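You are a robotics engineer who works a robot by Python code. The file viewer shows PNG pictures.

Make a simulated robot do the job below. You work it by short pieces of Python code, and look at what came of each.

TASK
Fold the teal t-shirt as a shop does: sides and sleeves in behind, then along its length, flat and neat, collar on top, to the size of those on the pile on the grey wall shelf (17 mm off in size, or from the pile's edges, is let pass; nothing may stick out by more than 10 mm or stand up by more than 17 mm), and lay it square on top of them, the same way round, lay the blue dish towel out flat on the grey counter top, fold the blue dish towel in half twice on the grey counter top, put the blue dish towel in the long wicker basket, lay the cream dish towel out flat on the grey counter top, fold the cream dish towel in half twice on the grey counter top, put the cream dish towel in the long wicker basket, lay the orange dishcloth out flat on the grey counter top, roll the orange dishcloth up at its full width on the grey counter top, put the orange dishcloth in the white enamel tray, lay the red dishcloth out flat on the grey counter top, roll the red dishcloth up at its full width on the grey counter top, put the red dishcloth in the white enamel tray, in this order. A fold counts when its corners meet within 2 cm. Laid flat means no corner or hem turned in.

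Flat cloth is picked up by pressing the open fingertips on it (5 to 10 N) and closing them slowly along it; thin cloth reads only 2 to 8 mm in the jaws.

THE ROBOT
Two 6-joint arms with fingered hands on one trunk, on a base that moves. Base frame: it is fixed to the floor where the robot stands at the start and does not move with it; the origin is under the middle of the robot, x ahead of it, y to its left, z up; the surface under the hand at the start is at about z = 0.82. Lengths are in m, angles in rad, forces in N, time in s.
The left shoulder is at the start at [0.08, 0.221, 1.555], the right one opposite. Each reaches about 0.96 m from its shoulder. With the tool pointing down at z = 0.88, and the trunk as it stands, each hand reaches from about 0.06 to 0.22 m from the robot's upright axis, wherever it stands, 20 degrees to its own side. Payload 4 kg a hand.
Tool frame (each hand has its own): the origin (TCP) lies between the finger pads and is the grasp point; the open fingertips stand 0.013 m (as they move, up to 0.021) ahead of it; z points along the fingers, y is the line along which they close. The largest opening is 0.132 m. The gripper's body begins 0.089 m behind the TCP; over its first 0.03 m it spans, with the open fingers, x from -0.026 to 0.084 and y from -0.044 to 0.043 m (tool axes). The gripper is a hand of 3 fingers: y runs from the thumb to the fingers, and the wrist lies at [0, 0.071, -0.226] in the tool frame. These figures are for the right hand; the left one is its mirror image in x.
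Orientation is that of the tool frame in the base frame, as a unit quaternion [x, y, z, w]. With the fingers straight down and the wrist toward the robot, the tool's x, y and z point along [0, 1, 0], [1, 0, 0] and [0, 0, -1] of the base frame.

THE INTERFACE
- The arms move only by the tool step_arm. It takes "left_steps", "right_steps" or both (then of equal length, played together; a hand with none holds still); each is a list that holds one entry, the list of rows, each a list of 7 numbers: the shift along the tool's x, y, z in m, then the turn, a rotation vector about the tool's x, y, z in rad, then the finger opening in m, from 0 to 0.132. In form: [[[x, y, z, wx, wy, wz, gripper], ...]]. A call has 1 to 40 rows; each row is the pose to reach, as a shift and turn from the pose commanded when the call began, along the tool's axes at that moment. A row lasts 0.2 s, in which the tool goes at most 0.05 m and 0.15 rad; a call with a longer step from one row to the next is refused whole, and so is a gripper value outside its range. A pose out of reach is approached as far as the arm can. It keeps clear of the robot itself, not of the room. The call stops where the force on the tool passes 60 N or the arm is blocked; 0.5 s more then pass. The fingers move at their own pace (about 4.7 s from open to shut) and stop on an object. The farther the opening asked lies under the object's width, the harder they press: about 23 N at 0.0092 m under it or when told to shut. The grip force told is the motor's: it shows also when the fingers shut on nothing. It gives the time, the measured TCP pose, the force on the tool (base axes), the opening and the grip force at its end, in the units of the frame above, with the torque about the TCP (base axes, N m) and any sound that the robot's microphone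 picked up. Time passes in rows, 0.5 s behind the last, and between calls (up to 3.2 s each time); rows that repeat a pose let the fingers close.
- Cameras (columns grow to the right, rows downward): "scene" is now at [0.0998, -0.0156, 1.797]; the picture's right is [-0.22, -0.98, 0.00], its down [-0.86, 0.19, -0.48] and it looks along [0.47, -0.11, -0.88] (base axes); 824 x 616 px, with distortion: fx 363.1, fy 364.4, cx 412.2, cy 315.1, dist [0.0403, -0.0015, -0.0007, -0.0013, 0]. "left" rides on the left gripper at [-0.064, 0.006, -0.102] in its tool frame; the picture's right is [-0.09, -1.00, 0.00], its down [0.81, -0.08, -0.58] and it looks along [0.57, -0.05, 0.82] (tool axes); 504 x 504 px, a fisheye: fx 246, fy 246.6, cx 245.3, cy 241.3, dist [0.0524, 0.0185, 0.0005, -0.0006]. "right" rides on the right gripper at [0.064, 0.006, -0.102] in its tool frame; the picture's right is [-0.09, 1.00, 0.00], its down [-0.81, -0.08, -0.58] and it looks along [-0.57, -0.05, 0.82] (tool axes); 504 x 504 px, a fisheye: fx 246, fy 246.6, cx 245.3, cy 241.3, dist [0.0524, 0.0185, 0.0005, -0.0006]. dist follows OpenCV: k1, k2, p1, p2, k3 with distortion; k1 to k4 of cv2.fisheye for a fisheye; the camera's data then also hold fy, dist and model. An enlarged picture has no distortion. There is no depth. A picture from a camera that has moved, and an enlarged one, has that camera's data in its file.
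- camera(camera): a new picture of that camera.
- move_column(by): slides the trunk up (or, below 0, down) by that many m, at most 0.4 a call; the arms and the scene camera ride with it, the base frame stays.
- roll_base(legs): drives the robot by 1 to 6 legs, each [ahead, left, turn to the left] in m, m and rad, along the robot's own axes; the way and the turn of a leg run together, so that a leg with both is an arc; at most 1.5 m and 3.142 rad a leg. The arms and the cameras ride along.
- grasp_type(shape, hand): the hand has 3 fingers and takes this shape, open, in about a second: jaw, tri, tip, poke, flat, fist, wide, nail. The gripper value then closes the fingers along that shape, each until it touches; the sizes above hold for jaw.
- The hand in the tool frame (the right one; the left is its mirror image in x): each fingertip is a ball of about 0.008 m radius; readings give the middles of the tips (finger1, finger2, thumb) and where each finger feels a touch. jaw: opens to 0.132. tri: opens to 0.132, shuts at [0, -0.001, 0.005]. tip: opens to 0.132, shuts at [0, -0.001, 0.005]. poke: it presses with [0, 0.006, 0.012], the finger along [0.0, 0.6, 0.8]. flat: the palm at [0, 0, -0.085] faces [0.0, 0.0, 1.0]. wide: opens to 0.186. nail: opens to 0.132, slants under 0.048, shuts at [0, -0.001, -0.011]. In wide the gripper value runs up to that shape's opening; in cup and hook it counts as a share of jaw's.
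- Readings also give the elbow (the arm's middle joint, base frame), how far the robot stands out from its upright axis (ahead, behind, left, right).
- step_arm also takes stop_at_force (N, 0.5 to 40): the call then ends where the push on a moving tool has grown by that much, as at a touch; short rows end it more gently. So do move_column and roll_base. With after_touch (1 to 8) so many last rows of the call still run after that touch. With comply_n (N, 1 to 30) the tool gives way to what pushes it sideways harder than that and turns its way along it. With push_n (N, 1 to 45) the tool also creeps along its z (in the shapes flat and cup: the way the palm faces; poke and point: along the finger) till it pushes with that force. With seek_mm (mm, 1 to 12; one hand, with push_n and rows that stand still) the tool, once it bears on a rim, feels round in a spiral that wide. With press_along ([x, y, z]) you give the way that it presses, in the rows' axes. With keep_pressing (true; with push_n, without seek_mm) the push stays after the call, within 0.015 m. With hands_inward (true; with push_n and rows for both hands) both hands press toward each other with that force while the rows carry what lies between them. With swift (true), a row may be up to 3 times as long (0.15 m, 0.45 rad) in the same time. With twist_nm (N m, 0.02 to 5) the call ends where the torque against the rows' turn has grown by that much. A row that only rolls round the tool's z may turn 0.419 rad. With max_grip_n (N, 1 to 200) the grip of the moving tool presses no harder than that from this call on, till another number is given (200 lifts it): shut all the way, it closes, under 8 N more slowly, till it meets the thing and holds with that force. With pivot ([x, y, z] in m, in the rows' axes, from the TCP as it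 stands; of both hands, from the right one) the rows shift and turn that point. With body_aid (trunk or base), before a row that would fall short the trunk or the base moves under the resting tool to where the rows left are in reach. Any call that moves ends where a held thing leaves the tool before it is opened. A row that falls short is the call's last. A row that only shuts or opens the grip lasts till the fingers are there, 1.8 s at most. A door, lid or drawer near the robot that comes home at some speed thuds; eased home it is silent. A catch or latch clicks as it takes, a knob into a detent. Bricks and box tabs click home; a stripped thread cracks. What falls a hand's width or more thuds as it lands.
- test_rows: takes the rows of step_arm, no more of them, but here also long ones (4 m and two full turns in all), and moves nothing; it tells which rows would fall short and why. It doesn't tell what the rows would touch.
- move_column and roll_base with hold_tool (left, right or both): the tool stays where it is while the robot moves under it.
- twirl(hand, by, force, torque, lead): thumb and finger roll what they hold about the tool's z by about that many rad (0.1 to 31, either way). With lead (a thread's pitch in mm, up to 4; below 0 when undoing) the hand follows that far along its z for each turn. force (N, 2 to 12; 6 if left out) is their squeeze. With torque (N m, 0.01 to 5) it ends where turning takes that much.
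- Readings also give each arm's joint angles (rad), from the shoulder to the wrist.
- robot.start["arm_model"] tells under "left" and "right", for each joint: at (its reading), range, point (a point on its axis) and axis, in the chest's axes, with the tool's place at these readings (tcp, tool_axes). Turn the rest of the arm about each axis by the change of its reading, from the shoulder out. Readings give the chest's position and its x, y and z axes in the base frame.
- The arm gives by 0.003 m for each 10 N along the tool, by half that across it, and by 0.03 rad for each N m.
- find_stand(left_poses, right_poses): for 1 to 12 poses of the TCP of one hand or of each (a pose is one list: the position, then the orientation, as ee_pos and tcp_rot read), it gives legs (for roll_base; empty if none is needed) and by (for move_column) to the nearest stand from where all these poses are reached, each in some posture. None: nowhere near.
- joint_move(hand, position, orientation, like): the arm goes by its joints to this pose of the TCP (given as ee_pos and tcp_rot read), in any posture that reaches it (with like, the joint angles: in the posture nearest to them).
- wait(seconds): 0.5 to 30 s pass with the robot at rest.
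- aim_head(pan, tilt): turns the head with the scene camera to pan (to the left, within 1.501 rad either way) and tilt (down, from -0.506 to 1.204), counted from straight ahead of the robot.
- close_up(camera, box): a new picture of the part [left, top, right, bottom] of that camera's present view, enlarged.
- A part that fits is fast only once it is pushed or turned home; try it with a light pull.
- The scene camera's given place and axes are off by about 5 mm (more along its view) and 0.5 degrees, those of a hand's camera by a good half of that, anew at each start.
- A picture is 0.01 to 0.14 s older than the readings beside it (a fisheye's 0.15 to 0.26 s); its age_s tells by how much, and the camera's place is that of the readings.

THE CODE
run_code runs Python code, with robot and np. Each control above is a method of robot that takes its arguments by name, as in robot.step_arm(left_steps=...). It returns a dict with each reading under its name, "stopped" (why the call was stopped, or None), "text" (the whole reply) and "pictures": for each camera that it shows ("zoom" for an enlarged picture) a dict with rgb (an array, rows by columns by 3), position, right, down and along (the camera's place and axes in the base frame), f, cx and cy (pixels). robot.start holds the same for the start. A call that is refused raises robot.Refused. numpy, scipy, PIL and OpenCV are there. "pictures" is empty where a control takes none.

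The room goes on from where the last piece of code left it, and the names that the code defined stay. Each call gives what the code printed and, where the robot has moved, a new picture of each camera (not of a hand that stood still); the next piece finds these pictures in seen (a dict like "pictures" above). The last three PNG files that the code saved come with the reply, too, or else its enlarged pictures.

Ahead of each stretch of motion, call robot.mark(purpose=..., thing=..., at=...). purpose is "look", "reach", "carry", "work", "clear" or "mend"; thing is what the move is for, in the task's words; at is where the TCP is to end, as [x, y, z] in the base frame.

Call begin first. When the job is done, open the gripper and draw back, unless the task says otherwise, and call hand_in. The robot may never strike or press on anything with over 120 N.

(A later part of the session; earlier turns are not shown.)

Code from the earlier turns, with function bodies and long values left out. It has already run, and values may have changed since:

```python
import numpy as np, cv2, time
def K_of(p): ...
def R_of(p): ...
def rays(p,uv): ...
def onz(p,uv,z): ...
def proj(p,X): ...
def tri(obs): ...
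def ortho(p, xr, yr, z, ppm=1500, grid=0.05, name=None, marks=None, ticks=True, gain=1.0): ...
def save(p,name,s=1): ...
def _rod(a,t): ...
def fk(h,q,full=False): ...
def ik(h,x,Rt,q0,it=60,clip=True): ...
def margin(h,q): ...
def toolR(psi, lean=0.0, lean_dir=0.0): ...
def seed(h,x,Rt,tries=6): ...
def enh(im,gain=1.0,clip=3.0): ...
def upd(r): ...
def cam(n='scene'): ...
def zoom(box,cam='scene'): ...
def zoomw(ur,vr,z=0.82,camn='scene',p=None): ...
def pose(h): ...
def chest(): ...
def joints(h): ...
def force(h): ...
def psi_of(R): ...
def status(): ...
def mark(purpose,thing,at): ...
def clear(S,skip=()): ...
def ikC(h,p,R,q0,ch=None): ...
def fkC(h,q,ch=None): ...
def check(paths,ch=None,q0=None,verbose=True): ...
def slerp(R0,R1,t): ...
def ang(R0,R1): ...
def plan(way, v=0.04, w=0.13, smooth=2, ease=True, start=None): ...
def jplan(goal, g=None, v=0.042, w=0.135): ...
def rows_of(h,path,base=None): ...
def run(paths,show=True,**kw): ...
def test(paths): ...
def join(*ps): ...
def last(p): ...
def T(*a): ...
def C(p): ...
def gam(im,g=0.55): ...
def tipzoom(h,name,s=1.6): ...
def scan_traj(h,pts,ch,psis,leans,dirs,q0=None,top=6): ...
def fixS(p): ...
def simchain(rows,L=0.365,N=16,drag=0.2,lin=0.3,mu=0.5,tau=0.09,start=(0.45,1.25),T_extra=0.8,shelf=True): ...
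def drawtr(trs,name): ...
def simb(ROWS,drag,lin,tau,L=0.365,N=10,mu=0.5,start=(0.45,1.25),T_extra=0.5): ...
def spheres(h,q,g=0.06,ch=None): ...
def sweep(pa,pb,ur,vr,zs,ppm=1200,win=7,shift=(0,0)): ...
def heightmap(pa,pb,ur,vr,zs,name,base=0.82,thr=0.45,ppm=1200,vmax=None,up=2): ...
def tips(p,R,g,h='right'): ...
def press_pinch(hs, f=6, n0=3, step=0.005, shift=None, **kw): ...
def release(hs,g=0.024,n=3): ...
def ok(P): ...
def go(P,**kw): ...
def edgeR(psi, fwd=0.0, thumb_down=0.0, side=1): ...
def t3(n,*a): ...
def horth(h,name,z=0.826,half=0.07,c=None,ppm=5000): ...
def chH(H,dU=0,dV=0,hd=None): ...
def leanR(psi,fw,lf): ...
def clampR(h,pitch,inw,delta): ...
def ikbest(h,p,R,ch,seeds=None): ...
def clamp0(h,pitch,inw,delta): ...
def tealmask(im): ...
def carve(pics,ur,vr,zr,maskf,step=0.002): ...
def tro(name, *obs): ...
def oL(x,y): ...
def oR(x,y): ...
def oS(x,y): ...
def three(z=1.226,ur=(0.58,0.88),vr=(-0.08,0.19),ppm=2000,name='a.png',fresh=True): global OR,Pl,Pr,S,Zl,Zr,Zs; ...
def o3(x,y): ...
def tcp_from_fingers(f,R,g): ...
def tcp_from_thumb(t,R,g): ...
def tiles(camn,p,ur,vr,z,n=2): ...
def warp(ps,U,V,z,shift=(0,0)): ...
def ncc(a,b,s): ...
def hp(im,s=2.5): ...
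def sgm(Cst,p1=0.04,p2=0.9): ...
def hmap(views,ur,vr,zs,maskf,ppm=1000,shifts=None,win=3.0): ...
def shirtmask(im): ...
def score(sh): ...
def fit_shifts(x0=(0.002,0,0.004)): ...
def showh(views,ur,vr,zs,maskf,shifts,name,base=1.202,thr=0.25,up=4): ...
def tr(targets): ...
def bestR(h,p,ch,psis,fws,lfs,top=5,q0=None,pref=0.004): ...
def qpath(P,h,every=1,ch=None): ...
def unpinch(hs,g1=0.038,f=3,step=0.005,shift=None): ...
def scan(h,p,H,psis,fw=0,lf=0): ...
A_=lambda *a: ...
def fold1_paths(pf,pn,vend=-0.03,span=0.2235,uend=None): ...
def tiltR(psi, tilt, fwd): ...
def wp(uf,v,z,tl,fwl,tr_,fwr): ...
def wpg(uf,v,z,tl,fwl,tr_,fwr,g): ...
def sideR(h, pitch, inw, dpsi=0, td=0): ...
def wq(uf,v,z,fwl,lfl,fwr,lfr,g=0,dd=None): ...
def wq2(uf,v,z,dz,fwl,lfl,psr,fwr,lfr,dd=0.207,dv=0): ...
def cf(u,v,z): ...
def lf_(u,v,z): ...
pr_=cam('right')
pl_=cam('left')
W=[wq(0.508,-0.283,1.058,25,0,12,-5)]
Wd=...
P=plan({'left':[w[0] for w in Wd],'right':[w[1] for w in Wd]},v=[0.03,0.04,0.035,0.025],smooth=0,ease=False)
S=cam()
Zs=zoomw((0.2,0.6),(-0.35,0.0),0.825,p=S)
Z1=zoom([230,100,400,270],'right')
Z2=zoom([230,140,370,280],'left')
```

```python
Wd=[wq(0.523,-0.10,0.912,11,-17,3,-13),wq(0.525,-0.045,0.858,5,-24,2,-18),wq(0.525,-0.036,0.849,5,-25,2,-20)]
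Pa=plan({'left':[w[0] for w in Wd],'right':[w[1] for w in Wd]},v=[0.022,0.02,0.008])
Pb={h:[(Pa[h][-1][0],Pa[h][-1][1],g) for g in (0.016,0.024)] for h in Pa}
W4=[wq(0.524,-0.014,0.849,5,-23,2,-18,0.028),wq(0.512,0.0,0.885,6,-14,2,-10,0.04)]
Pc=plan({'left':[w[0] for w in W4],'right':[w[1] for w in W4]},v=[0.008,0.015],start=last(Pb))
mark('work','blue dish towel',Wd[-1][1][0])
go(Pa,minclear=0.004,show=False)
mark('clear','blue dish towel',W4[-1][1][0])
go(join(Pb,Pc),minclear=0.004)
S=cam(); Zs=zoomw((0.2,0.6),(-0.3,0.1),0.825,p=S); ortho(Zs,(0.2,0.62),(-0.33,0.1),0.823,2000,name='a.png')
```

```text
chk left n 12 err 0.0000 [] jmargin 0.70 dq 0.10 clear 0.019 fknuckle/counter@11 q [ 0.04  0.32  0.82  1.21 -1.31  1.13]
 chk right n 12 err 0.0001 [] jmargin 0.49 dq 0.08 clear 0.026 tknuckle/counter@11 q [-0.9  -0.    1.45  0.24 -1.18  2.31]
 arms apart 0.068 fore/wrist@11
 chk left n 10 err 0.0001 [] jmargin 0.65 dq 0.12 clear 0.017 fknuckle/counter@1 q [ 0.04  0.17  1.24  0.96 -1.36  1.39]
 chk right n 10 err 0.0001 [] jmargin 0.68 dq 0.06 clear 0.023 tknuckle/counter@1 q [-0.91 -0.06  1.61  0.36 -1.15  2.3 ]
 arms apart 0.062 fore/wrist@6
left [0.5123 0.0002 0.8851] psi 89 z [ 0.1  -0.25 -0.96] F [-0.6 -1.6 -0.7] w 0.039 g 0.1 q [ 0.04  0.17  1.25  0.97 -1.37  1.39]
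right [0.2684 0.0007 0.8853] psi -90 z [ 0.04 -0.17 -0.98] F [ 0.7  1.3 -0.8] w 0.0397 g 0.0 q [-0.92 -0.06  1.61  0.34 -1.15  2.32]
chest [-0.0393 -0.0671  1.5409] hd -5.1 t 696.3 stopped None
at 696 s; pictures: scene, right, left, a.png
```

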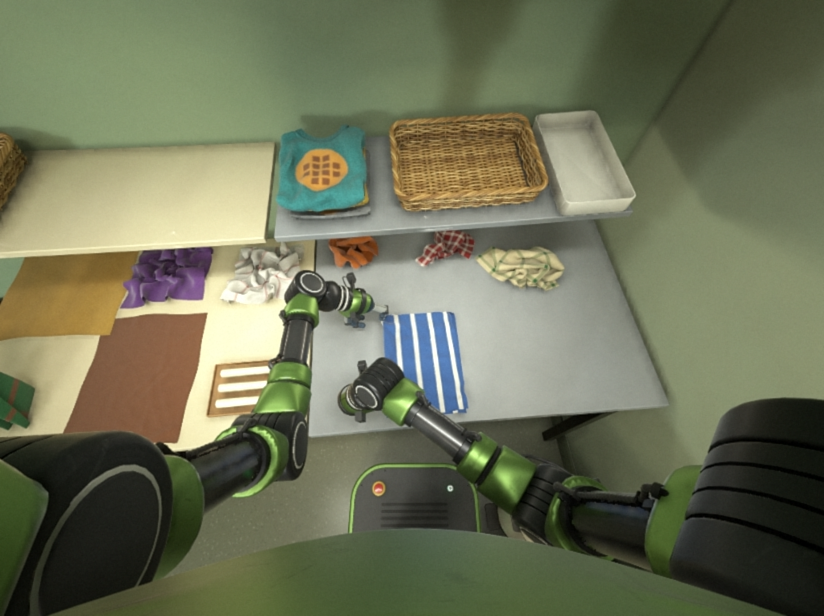

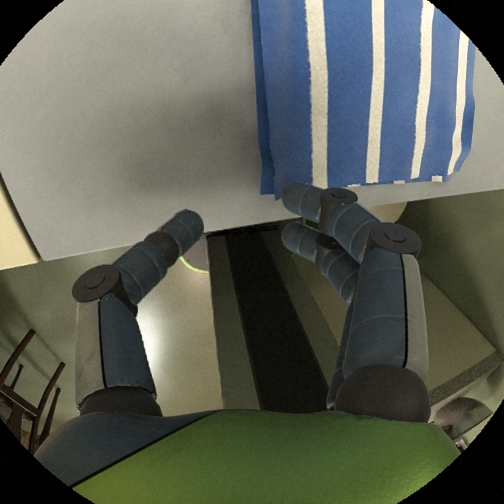

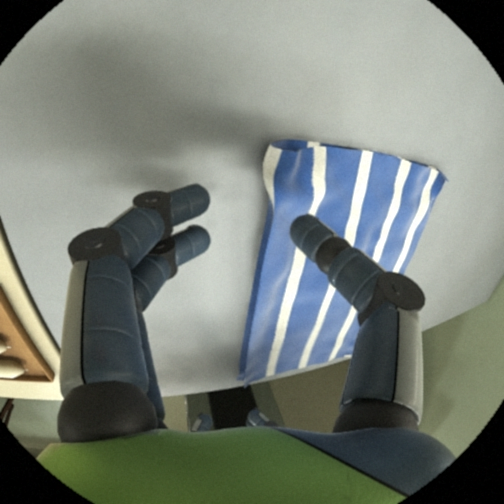

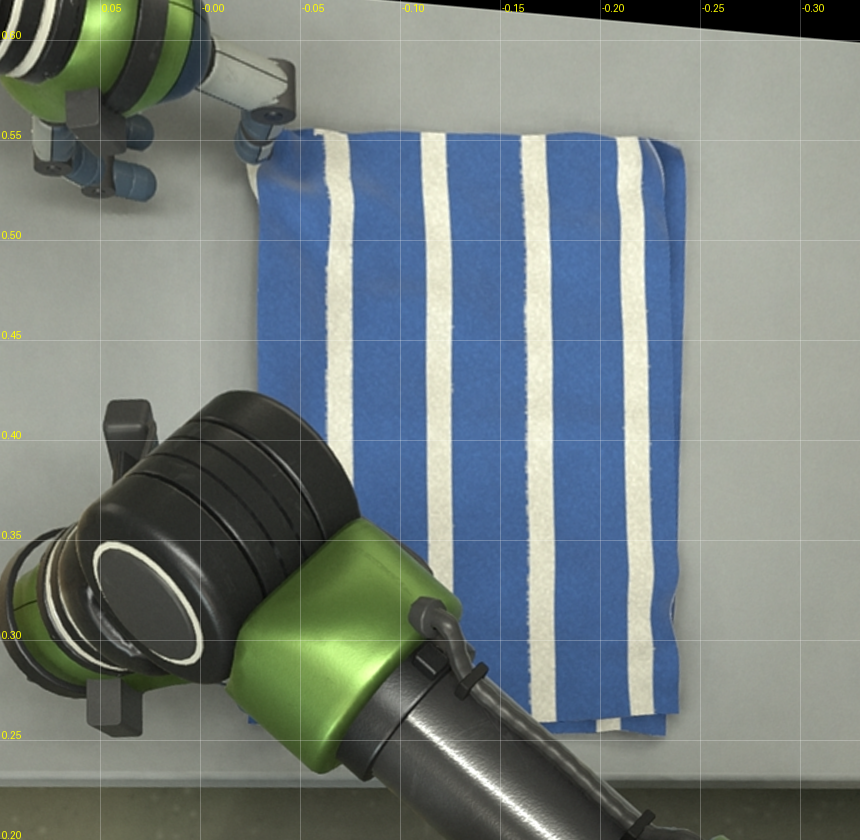

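```python
import time, inspect
status()
S=cam(); Zs=zoomw((0.2,0.6),(-0.3,0.1),0.825,p=S); ortho(Zs,(0.2,0.62),(-0.33,0.1),0.823,2000,name='a.png')
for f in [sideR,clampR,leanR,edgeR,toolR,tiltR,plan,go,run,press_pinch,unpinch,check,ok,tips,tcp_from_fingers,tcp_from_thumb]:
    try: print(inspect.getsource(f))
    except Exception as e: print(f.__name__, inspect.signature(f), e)
```

```text
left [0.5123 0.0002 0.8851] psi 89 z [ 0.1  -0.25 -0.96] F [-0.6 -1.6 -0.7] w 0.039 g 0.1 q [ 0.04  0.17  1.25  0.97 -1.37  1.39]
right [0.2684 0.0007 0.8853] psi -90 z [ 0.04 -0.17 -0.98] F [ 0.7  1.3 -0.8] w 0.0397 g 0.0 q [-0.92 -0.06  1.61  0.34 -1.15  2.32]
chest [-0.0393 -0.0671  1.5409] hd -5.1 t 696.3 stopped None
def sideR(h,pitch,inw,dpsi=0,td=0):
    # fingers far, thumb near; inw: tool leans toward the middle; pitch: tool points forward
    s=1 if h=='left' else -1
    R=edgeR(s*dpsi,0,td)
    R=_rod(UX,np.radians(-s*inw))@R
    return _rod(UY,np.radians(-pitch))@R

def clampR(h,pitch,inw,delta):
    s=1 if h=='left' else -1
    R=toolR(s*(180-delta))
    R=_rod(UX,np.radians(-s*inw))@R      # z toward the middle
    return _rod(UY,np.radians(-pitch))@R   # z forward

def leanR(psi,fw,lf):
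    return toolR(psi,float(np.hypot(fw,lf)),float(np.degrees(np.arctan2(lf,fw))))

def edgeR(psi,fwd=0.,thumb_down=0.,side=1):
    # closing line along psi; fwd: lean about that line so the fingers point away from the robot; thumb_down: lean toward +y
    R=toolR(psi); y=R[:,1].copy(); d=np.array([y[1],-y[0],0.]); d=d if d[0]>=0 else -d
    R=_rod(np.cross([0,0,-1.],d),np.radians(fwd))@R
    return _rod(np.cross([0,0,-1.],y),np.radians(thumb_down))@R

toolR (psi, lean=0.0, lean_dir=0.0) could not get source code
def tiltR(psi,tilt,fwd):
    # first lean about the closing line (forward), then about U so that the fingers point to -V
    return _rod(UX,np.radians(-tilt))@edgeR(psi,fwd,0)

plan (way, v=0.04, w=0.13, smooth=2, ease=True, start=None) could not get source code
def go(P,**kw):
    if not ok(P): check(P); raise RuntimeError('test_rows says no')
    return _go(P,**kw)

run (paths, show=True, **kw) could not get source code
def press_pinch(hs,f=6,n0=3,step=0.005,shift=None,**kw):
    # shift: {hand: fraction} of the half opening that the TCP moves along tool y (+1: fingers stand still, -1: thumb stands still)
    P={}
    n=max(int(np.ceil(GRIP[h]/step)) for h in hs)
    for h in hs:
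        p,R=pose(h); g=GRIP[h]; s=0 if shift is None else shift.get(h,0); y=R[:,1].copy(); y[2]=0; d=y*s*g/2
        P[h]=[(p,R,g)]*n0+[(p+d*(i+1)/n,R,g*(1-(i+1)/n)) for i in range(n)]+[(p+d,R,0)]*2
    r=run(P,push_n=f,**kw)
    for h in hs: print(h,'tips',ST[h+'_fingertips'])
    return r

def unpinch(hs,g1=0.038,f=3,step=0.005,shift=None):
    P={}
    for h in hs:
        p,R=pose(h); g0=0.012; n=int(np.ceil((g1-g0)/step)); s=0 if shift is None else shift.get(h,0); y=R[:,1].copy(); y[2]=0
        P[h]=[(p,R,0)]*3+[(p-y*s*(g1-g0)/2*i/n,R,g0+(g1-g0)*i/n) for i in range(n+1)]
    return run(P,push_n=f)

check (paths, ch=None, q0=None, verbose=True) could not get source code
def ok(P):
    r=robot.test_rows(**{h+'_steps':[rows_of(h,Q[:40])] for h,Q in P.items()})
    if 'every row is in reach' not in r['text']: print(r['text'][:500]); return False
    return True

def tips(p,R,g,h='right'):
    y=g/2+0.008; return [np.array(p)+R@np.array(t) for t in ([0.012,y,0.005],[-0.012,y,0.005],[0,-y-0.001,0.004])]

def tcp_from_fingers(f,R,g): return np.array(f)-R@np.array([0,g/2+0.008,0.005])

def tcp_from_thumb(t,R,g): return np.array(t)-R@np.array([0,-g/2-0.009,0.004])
at 696 s; pictures: a.png
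```

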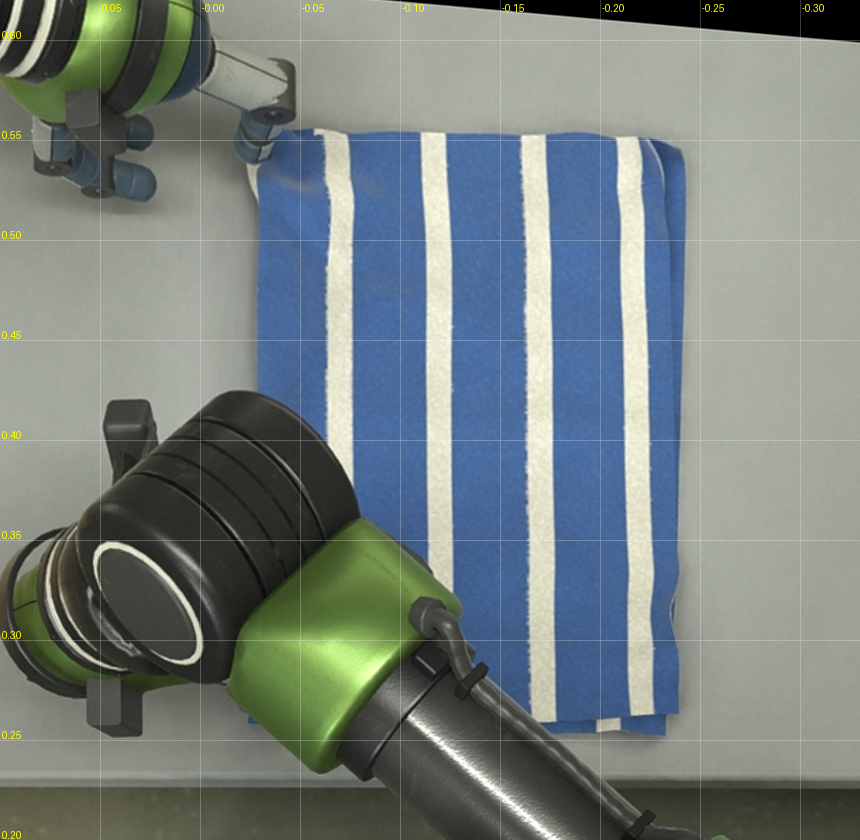

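```python
ch=chH(1.584)
pl,Rl=pose('left'); pr,Rr=pose('right')
up=np.array([0,0,0.043])
st={'left':(pl+up,Rl,0.04),'right':(pr+up,Rr,0.04)}
for inw,dl,dr in [(13,5,0),(10,5,0),(8,5,0),(13,5,-8),(13,0,0)]:
    RL=sideR('left',0,inw,dl,1.5); RR=sideR('right',0,0,dr,0)
    P=plan({'left':[((0.49,0.0,0.915),leanR(65,8,-12),0.04),((0.44,-0.03,0.885),sideR('left',6,12,25,2),0.04),((0.404,-0.052,0.853),RL,0.04)],
            'right':[((0.30,-0.11,0.915),leanR(-65,8,-2),0.04),((0.37,-0.2,0.885),sideR('right',6,4,25,2),0.04),((0.404,-0.213,0.853),RR,0.04)]},start=st)
    print(inw,dl,dr,len(P['left'])); check(P,ch=ch)
```

```text
13 5 0 15
 chk left n 15 err 0.0001 [] jmargin 0.22 dq 0.09 clear 0.024 wrist/shelf@1 q [-0.24  0.25  0.96  0.44 -1.78  0.3 ]
 chk right n 15 err 0.0000 [] jmargin 0.11 dq 0.23 clear 0.049 tknuckle/counter@14 q [-0.26  0.35  0.83  0.12 -1.87  0.17]
 arms apart 0.013 cam/cam@14
10 5 0 15
 chk left n 15 err 0.0001 [] jmargin 0.22 dq 0.09 clear 0.024 wrist/shelf@1 q [-0.27  0.26  0.95  0.41 -1.79  0.35]
 chk right n 15 err 0.0000 [] jmargin 0.11 dq 0.23 clear 0.049 tknuckle/counter@14 q [-0.26  0.35  0.83  0.12 -1.87  0.17]
 arms apart 0.006 cam/cam@14
8 5 0 15
 chk left n 15 err 0.0001 [] jmargin 0.22 dq 0.09 clear 0.024 wrist/shelf@1 q [-0.28  0.27  0.95  0.4  -1.79  0.38]
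 chk right n 15 err 0.0000 [] jmargin 0.11 dq 0.23 clear 0.049 tknuckle/counter@14 q [-0.26  0.35  0.83  0.12 -1.87  0.17]
 arms apart 0.002 cam/cam@14
13 5 -8 16
 chk left n 16 err 0.0000 [] jmargin 0.22 dq 0.09 clear 0.024 wrist/shelf@1 q [-0.24  0.25  0.96  0.44 -1.78  0.3 ]
 chk right n 16 err 0.0000 [] jmargin 0.10 dq 0.24 clear 0.049 tknuckle/counter@15 q [-0.29  0.35  0.82  0.04 -1.87  0.05]
 arms apart 0.014 cam/cam@15
13 0 0 15
 chk left n 15 err 0.0001 [] jmargin 0.21 dq 0.09 clear 0.024 wrist/shelf@1 q [-0.25  0.26  0.95  0.39 -1.8   0.23]
 chk right n 15 err 0.0000 [] jmargin 0.11 dq 0.23 clear 0.049 tknuckle/counter@14 q [-0.26  0.35  0.83  0.12 -1.87  0.17]
 arms apart 0.012 cam/cam@14
at 696 s; pictures: none, as the robot has not moved
```

```python
mark('reach','blue dish towel',(0.404,-0.13,0.853))
upd(robot.move_column(by=0.043)); status()
RL=sideR('left',0,5,6,0.8); RR=sideR('right',0,0,-4,0)
P=plan({'left':[((0.485,0.0,0.912),leanR(65,8,-12),0.04),((0.44,-0.028,0.885),sideR('left',6,9,25,2),0.04),((0.404,-0.046,0.853),RL,0.04)],
        'right':[((0.30,-0.11,0.915),leanR(-65,8,-2),0.04),((0.37,-0.205,0.885),sideR('right',6,4,25,2),0.04),((0.404,-0.213,0.853),RR,0.04)]})
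check(P); print(ok(P))
```

```text
left [0.5124 0.0002 0.9281] psi 89 z [ 0.1  -0.25 -0.96] F [-0.1 -1.3 -0.1] w 0.039 g 0.0 q [ 0.04  0.17  1.24  0.97 -1.37  1.39]
right [0.2685 0.0001 0.9279] psi -90 z [ 0.04 -0.18 -0.98] F [ 0.7  1.  -0.3] w 0.0397 g 0.1 q [-0.92 -0.06  1.61  0.35 -1.15  2.32]
chest [-0.0392 -0.0671  1.5843] hd -5.1 t 697.5 stopped None
 chk left n 16 err 0.0001 [] jmargin 0.21 dq 0.09 clear 0.024 wrist/shelf@0 q [-0.29  0.28  0.93  0.37 -1.8   0.43]
 chk right n 16 err 0.0000 [] jmargin 0.10 dq 0.23 clear 0.049 tknuckle/counter@15 q [-0.27  0.35  0.82  0.08 -1.87  0.11]
 arms apart 0.003 cam/cam@15
True
at 698 s; pictures: scene, right, left
```

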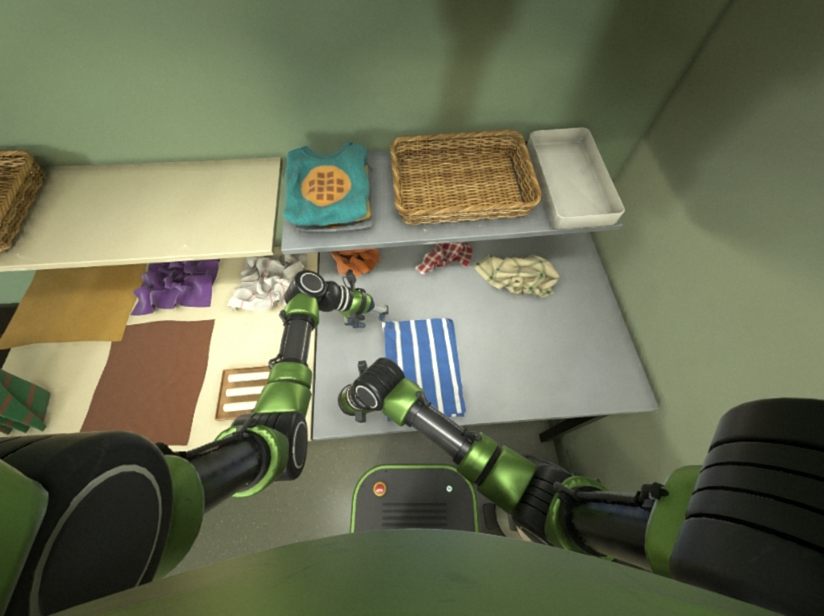

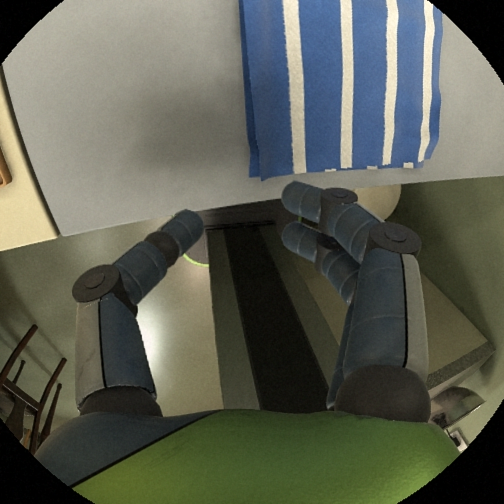

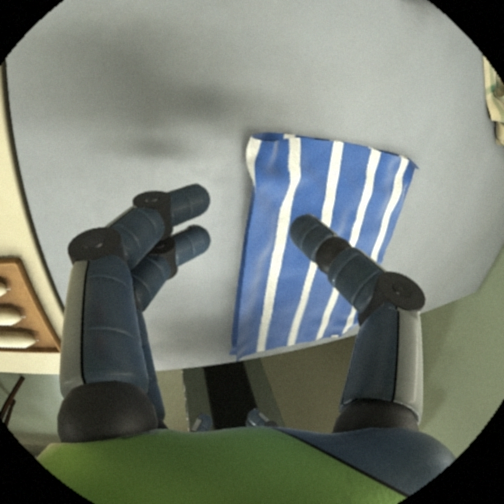

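```python
Lp=cam('left'); Rp=cam('right')
ortho(Lp,(0.22,0.60),(-0.28,0.03),0.824,2000,name='a.png')
ortho(Rp,(0.22,0.45),(-0.28,0.03),0.824,2500,name='b.png')
```

```text
at 698 s; pictures: a.png, b.png
```

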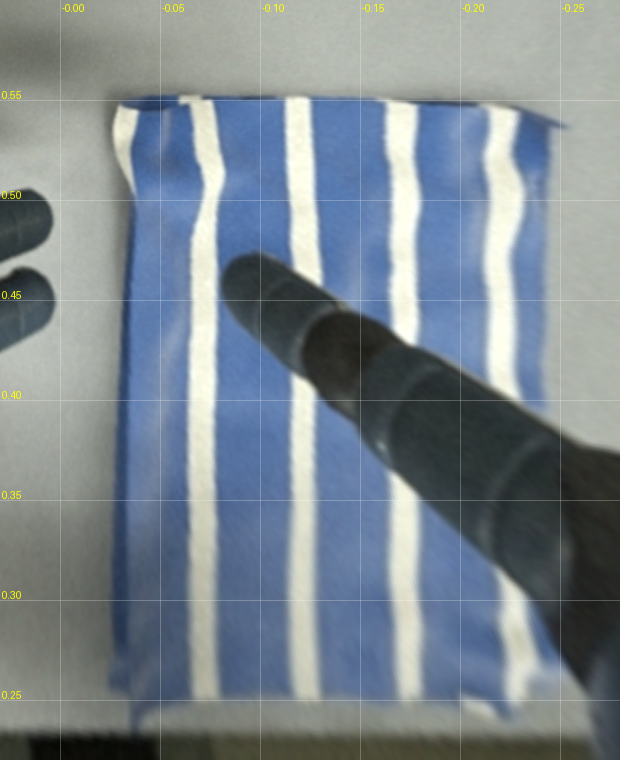

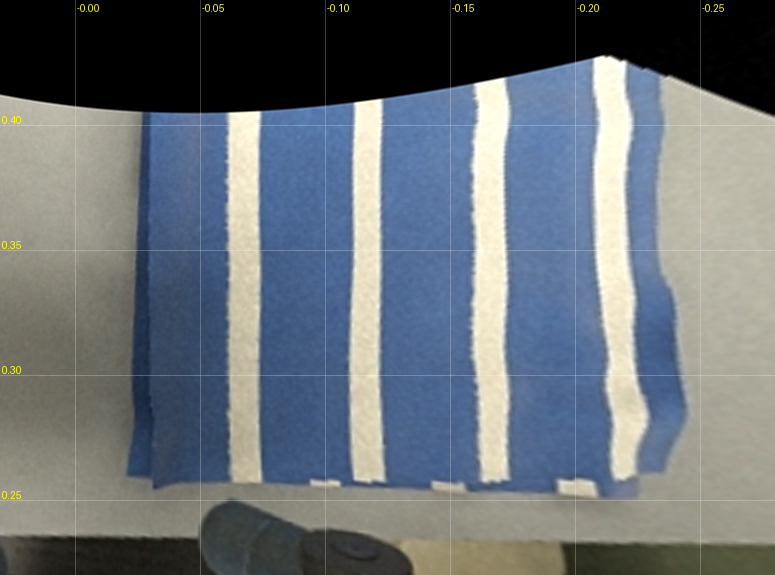

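```python
P=plan({'left':[((0.485,0.0,0.912),leanR(65,8,-12),0.04),((0.44,-0.028,0.885),sideR('left',6,9,25,2),0.04),((0.404,-0.047,0.848),RL,0.042)],
        'right':[((0.30,-0.11,0.915),leanR(-65,8,-2),0.04),((0.37,-0.205,0.885),sideR('right',6,4,25,2),0.04),((0.404,-0.213,0.848),RR,0.042)]})
go(P,minclear=0.0)
horth('left','a.png',z=0.824,half=0.07); horth('right','b.png',z=0.824,half=0.07)
S=cam(); Zs=zoomw((0.2,0.6),(-0.3,0.1),0.87,p=S); save(Zs['rgb'],'c.png')
```

```text
chk left n 16 err 0.0001 [] jmargin 0.22 dq 0.09 clear 0.024 wrist/shelf@0 q [-0.29  0.29  0.9   0.37 -1.78  0.42]
 chk right n 16 err 0.0000 [] jmargin 0.11 dq 0.23 clear 0.044 tknuckle/counter@15 q [-0.27  0.36  0.79  0.08 -1.85  0.11]
 arms apart 0.002 cam/cam@15
left [ 0.4036 -0.0475  0.8482] psi 6 z [ 0.01 -0.08 -1.  ] F [-0.  -1.1  0.1] w 0.0406 g 0.0 q [-0.3   0.28  0.92  0.38 -1.79  0.43]
right [ 0.403  -0.2134  0.8471] psi 4 z [-0.01  0.   -1.  ] F [0.4 1.  0.5] w 0.0413 g 0.1 q [-0.28  0.35  0.81  0.08 -1.86  0.11]
chest [-0.0383 -0.0681  1.5843] hd -5.1 t 701.3 stopped None
at 701 s; pictures: scene, right, left, a.png, b.png, c.png
```

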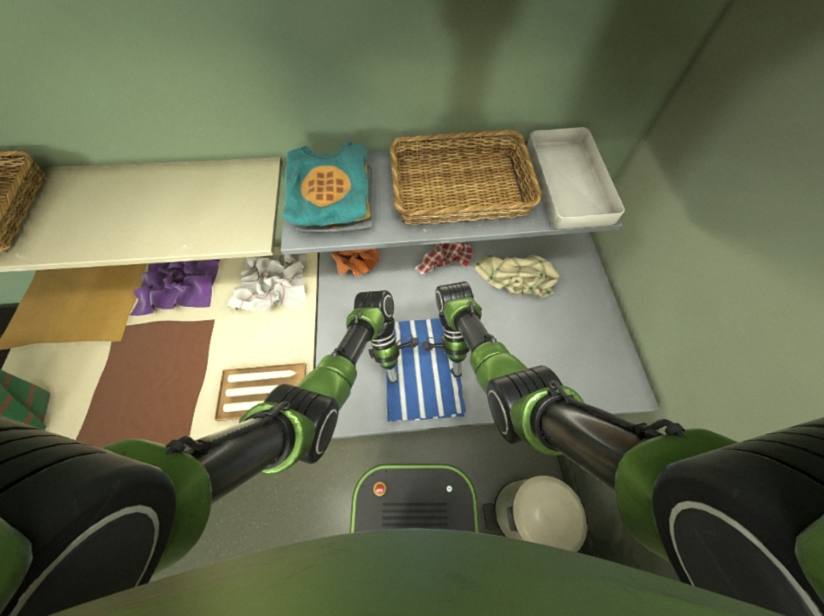

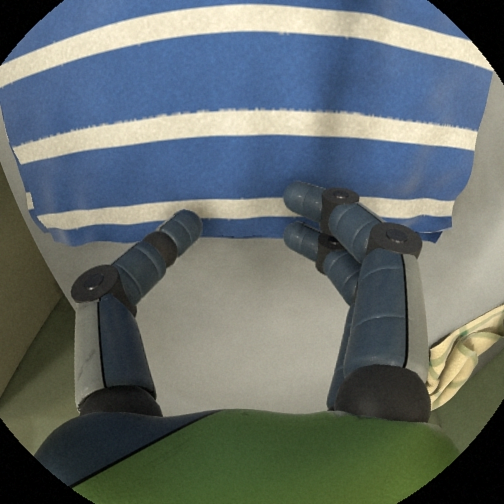

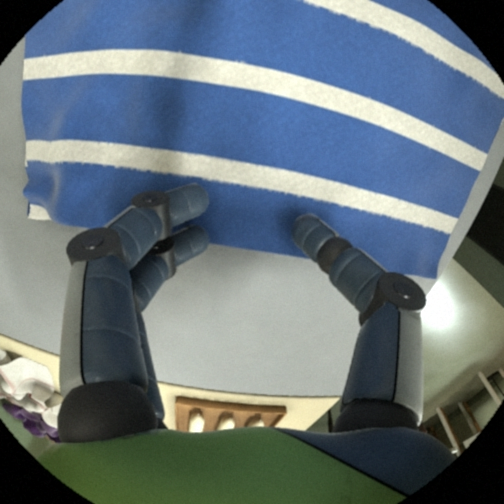

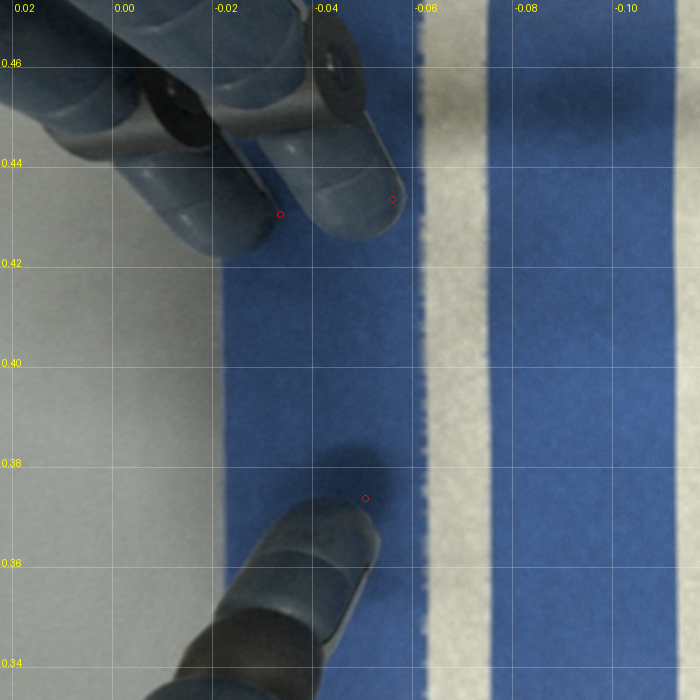

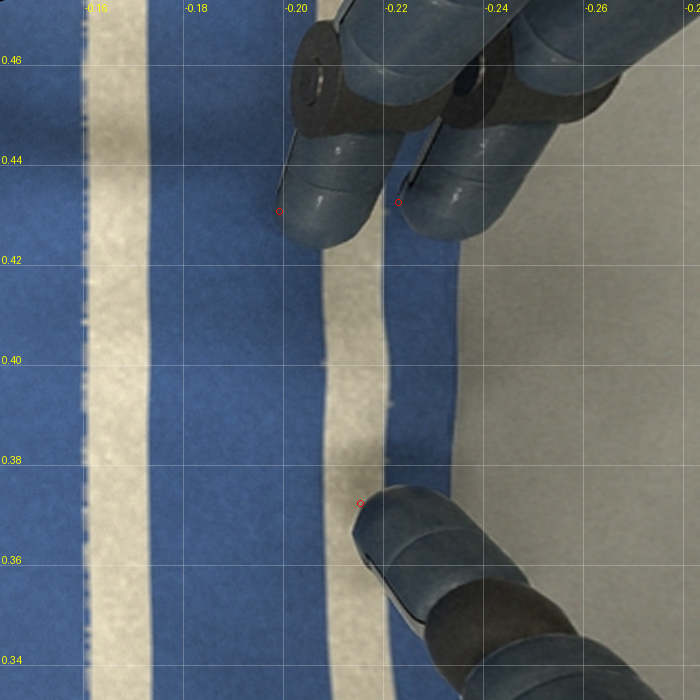

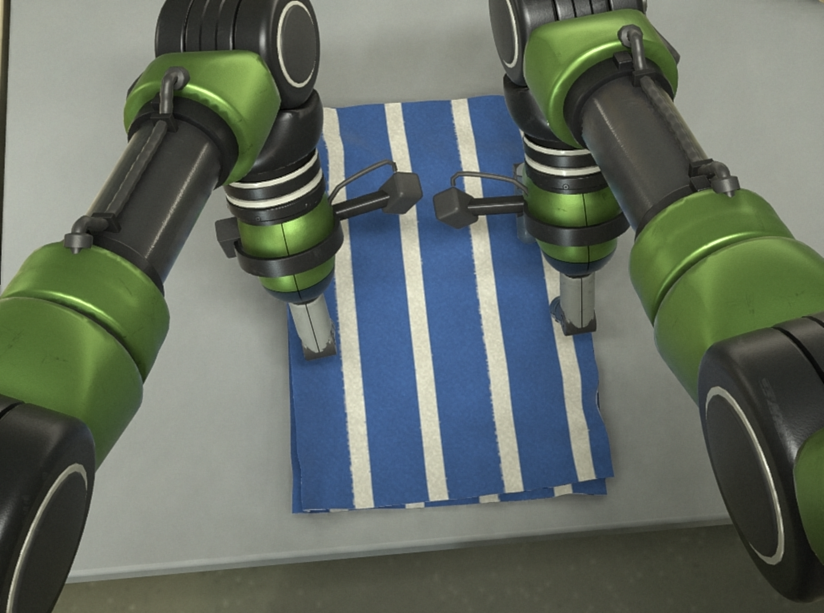

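```python
mark('work','blue dish towel',(0.404,-0.13,0.834))
P=plan({'left':[((0.404,-0.047,0.839),RL,0.042)],'right':[((0.404,-0.212,0.839),RR,0.042)]},v=0.006)
run(P,show=False)
press_pinch(['left','right'],f=6.5,step=0.004)
```

```text
left [ 0.4065 -0.0486  0.8335] psi 6 z [ 0.02 -0.09 -1.  ] F [ 1.4 -0.8  6.5] w 0.012 g 9.2 q [-0.3   0.32  0.81  0.37 -1.72  0.4 ]
right [ 0.4057 -0.2111  0.834 ] psi 4 z [ 0.  0. -1.] F [2.1 0.8 7. ] w 0.0085 g 8.5 q [-0.28  0.39  0.7   0.08 -1.78  0.11]
chest [-0.0392 -0.0678  1.5844] hd -5.1 t 709.3 stopped None
left tips [[-0.0126, 0.0073, 0.0036], [0.0122, 0.0085, 0.0025], [-0.0001, -0.0072, 0.0007]]
right tips [[0.0122, 0.0086, 0.0039], [-0.012, 0.009, 0.0043], [0.0002, -0.0084, 0.0019]]
at 709 s; pictures: scene, right, left
```

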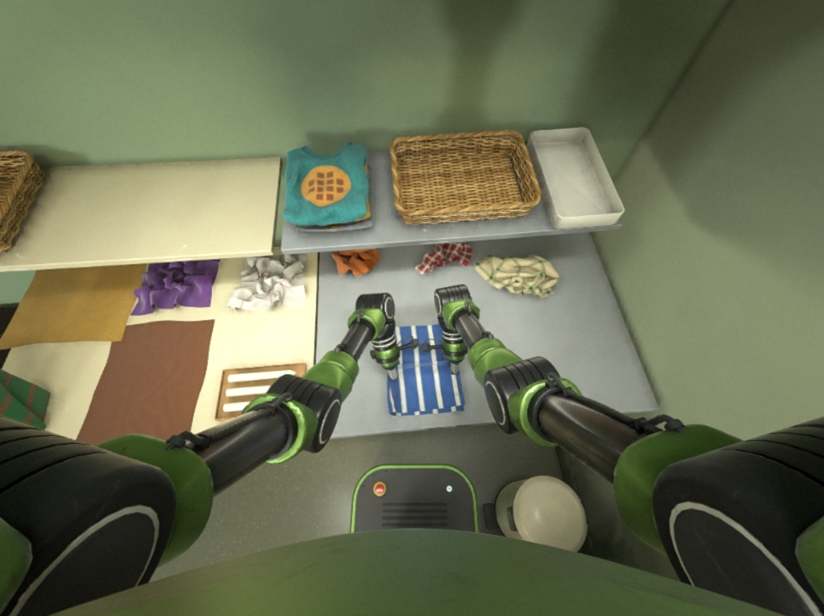

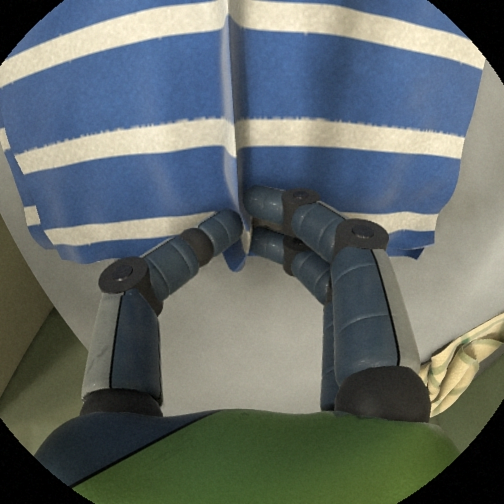

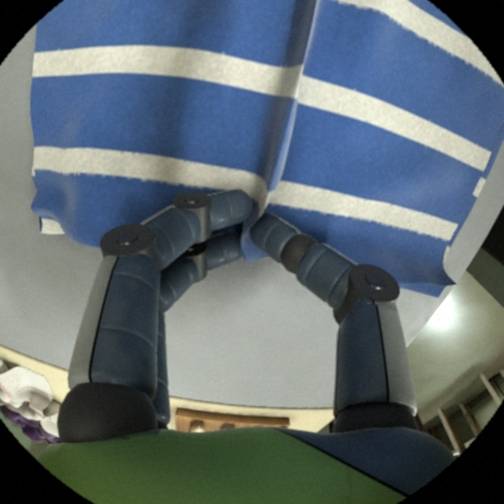

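```python
S=cam(); Zs=zoomw((0.2,0.6),(-0.3,0.1),0.825,p=S); ortho(Zs,(0.2,0.62),(-0.33,0.1),0.823,2000,name='a.png')
Z=zoom([160,150,340,330],'right'); save(Z['rgb'],'b.png')
Z=zoom([160,150,340,330],'left'); save(Z['rgb'],'c.png')
```

```text
at 709 s; pictures: a.png, b.png, c.png
```

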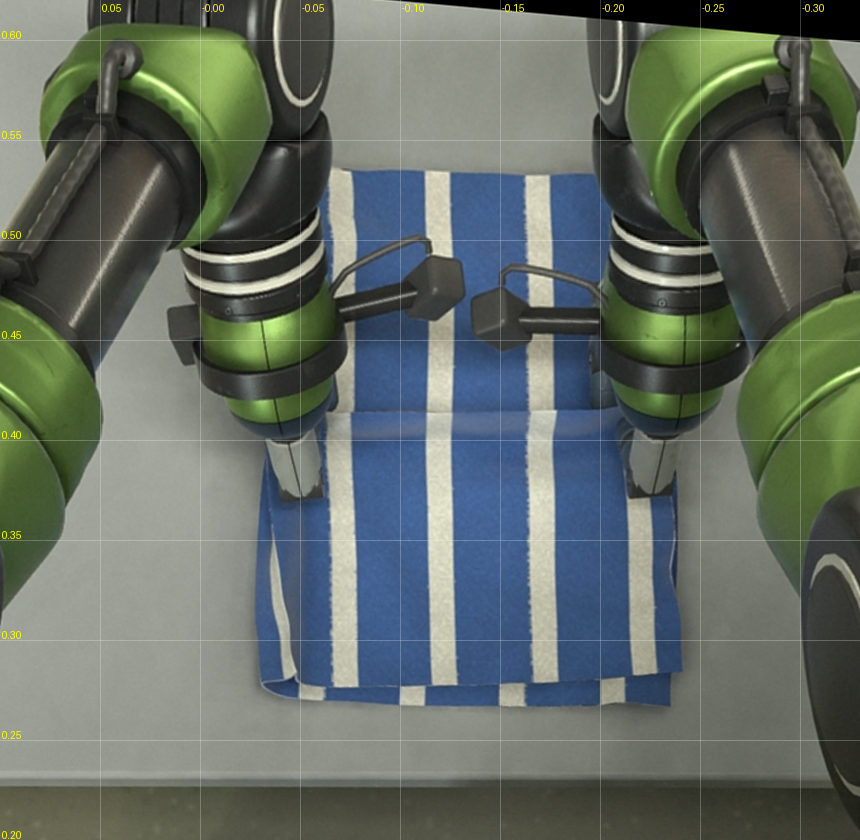

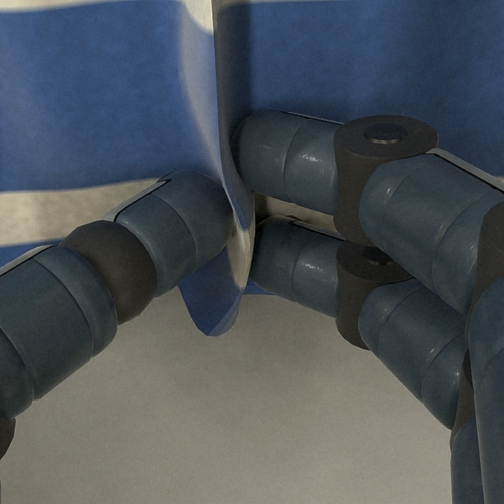

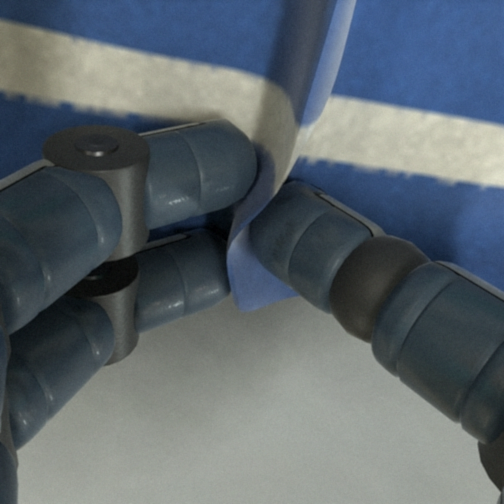

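```python
def sq(u,z,pitch,vl=-0.048,vr=-0.212,g=0,il=5,ir=0,dl=6,dr=-4):
    return {'left':((u,vl,z),sideR('left',pitch,il,dl,0.8),g),'right':((u,vr,z),sideR('right',pitch,ir,dr,0),g)}
def seq(*qs): return {h:[q[h] for q in qs] for h in qs[0]}
P1=plan(seq(sq(0.406,0.852,3),sq(0.41,0.88,10)),v=0.012)
check(P1)
P2=plan(seq(sq(0.43,0.93,24,ir=3),sq(0.48,0.995,42,ir=4)),v=0.025,start=last(P1))
check(join(P1,P2))
go(P1,minclear=-0.003)
S=cam(); Zs=zoomw((0.2,0.6),(-0.3,0.1),0.85,p=S); save(Zs['rgb'],'a.png')
```

```text
chk left n 6 err 0.0001 [] jmargin 0.22 dq 0.12 clear 0.032 tknuckle/counter@0 q [-0.32  0.13  1.24  0.33 -1.79  0.48]
 chk right n 6 err 0.0001 [] jmargin 0.13 dq 0.13 clear 0.032 tknuckle/counter@0 q [-0.29  0.18  1.18  0.06 -1.88  0.14]
 arms apart -0.001 cam/cam@0
 chk left n 14 err 0.0001 [] jmargin 0.22 dq 0.12 clear 0.032 tknuckle/counter@0 q [-0.39 -0.05  1.73  0.1  -1.58  0.51]
 chk right n 14 err 0.0001 [] jmargin 0.13 dq 0.13 clear 0.032 tknuckle/counter@0 q [-0.28 -0.03  1.71  0.   -1.65  0.09]
 arms apart -0.001 cam/cam@0
 chk left n 6 err 0.0001 [] jmargin 0.22 dq 0.12 clear 0.032 tknuckle/counter@0 q [-0.32  0.13  1.24  0.33 -1.79  0.48]
 chk right n 6 err 0.0001 [] jmargin 0.13 dq 0.13 clear 0.032 tknuckle/counter@0 q [-0.29  0.18  1.18  0.06 -1.88  0.14]
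 arms apart -0.001 cam/cam@0
Traceback (most recent call last):
  File "code262", line 8, in <module>
    go(P1,minclear=-0.003)
    ~~^^^^^^^^^^^^^^^^^^^^
  File "code61", line 16, in go
    return _go(P,**kw)
  File "code20", line 6, in go
    raise RuntimeError('not run: '+str(bad))
RuntimeError: not run: []
at 709 s; pictures: scene
```

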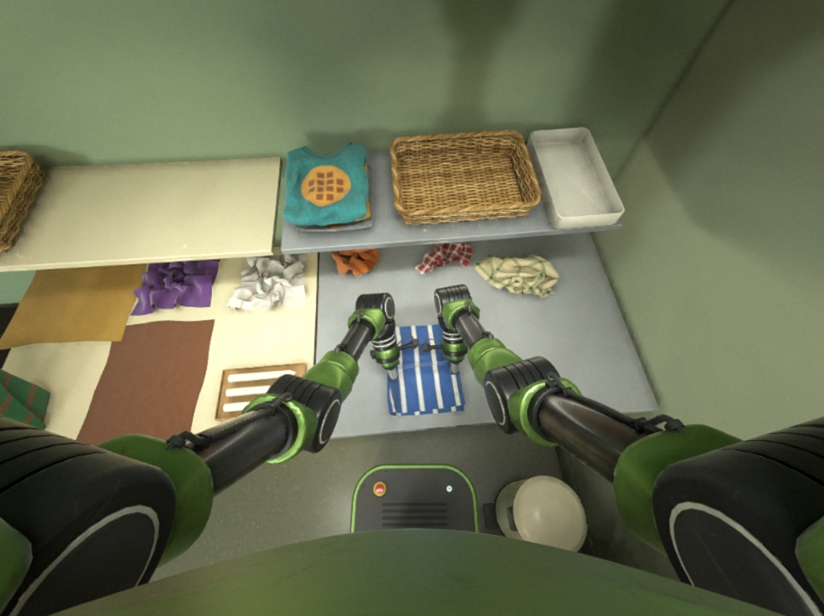

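```python
P1=plan(seq(sq(0.406,0.852,3,ir=1),sq(0.41,0.88,10,ir=3)),v=0.012)
print(ok(P1)); run(P1)
S=cam(); Zs=zoomw((0.2,0.6),(-0.3,0.1),0.85,p=S); save(Zs['rgb'],'a.png')
```

```text
True
left [ 0.4083 -0.0467  0.8765] psi 6 z [ 0.18 -0.08 -0.98] F [ 0.1 -2.4  0. ] w 0.005 g 8.9 q [-0.32  0.12  1.25  0.33 -1.78  0.48]
right [ 0.4082 -0.2121  0.8777] psi 4 z [ 0.17  0.05 -0.98] F [ 1.7  2.  -0.5] w 0.008 g 9.1 q [-0.27  0.17  1.19  0.09 -1.88  0.1 ]
chest [-0.0388 -0.068   1.5843] hd -5.1 t 711.9 stopped None
at 712 s; pictures: scene, right, left, a.png
```

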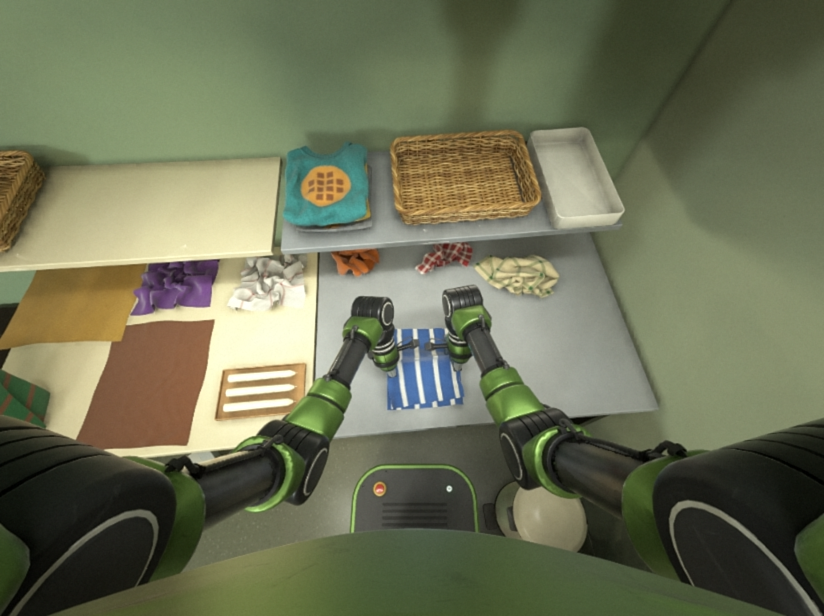

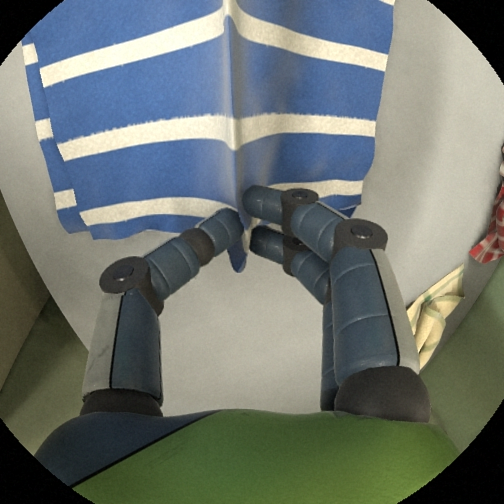

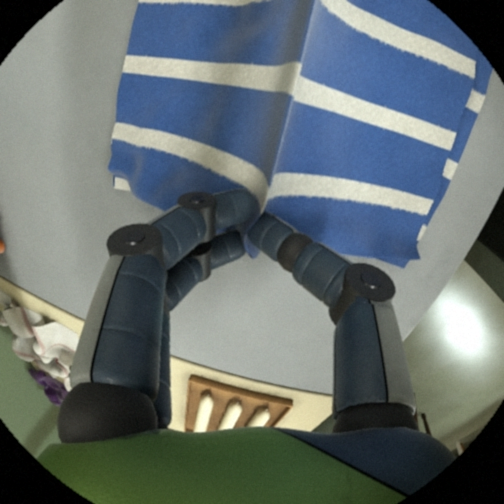

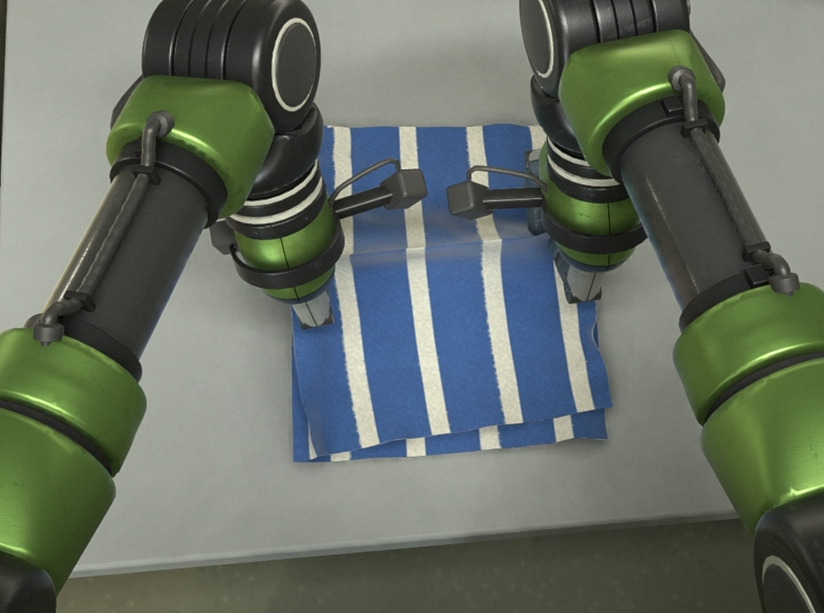

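```python
ortho(Zs,(0.2,0.62),(-0.33,0.1),0.823,2000,name='a.png')
Z=zoom([90,100,440,300],'left'); save(Z['rgb'],'b.png')
Z=zoom([20,80,420,300],'right'); save(Z['rgb'],'c.png')
```

```text
at 712 s; pictures: a.png, b.png, c.png
```

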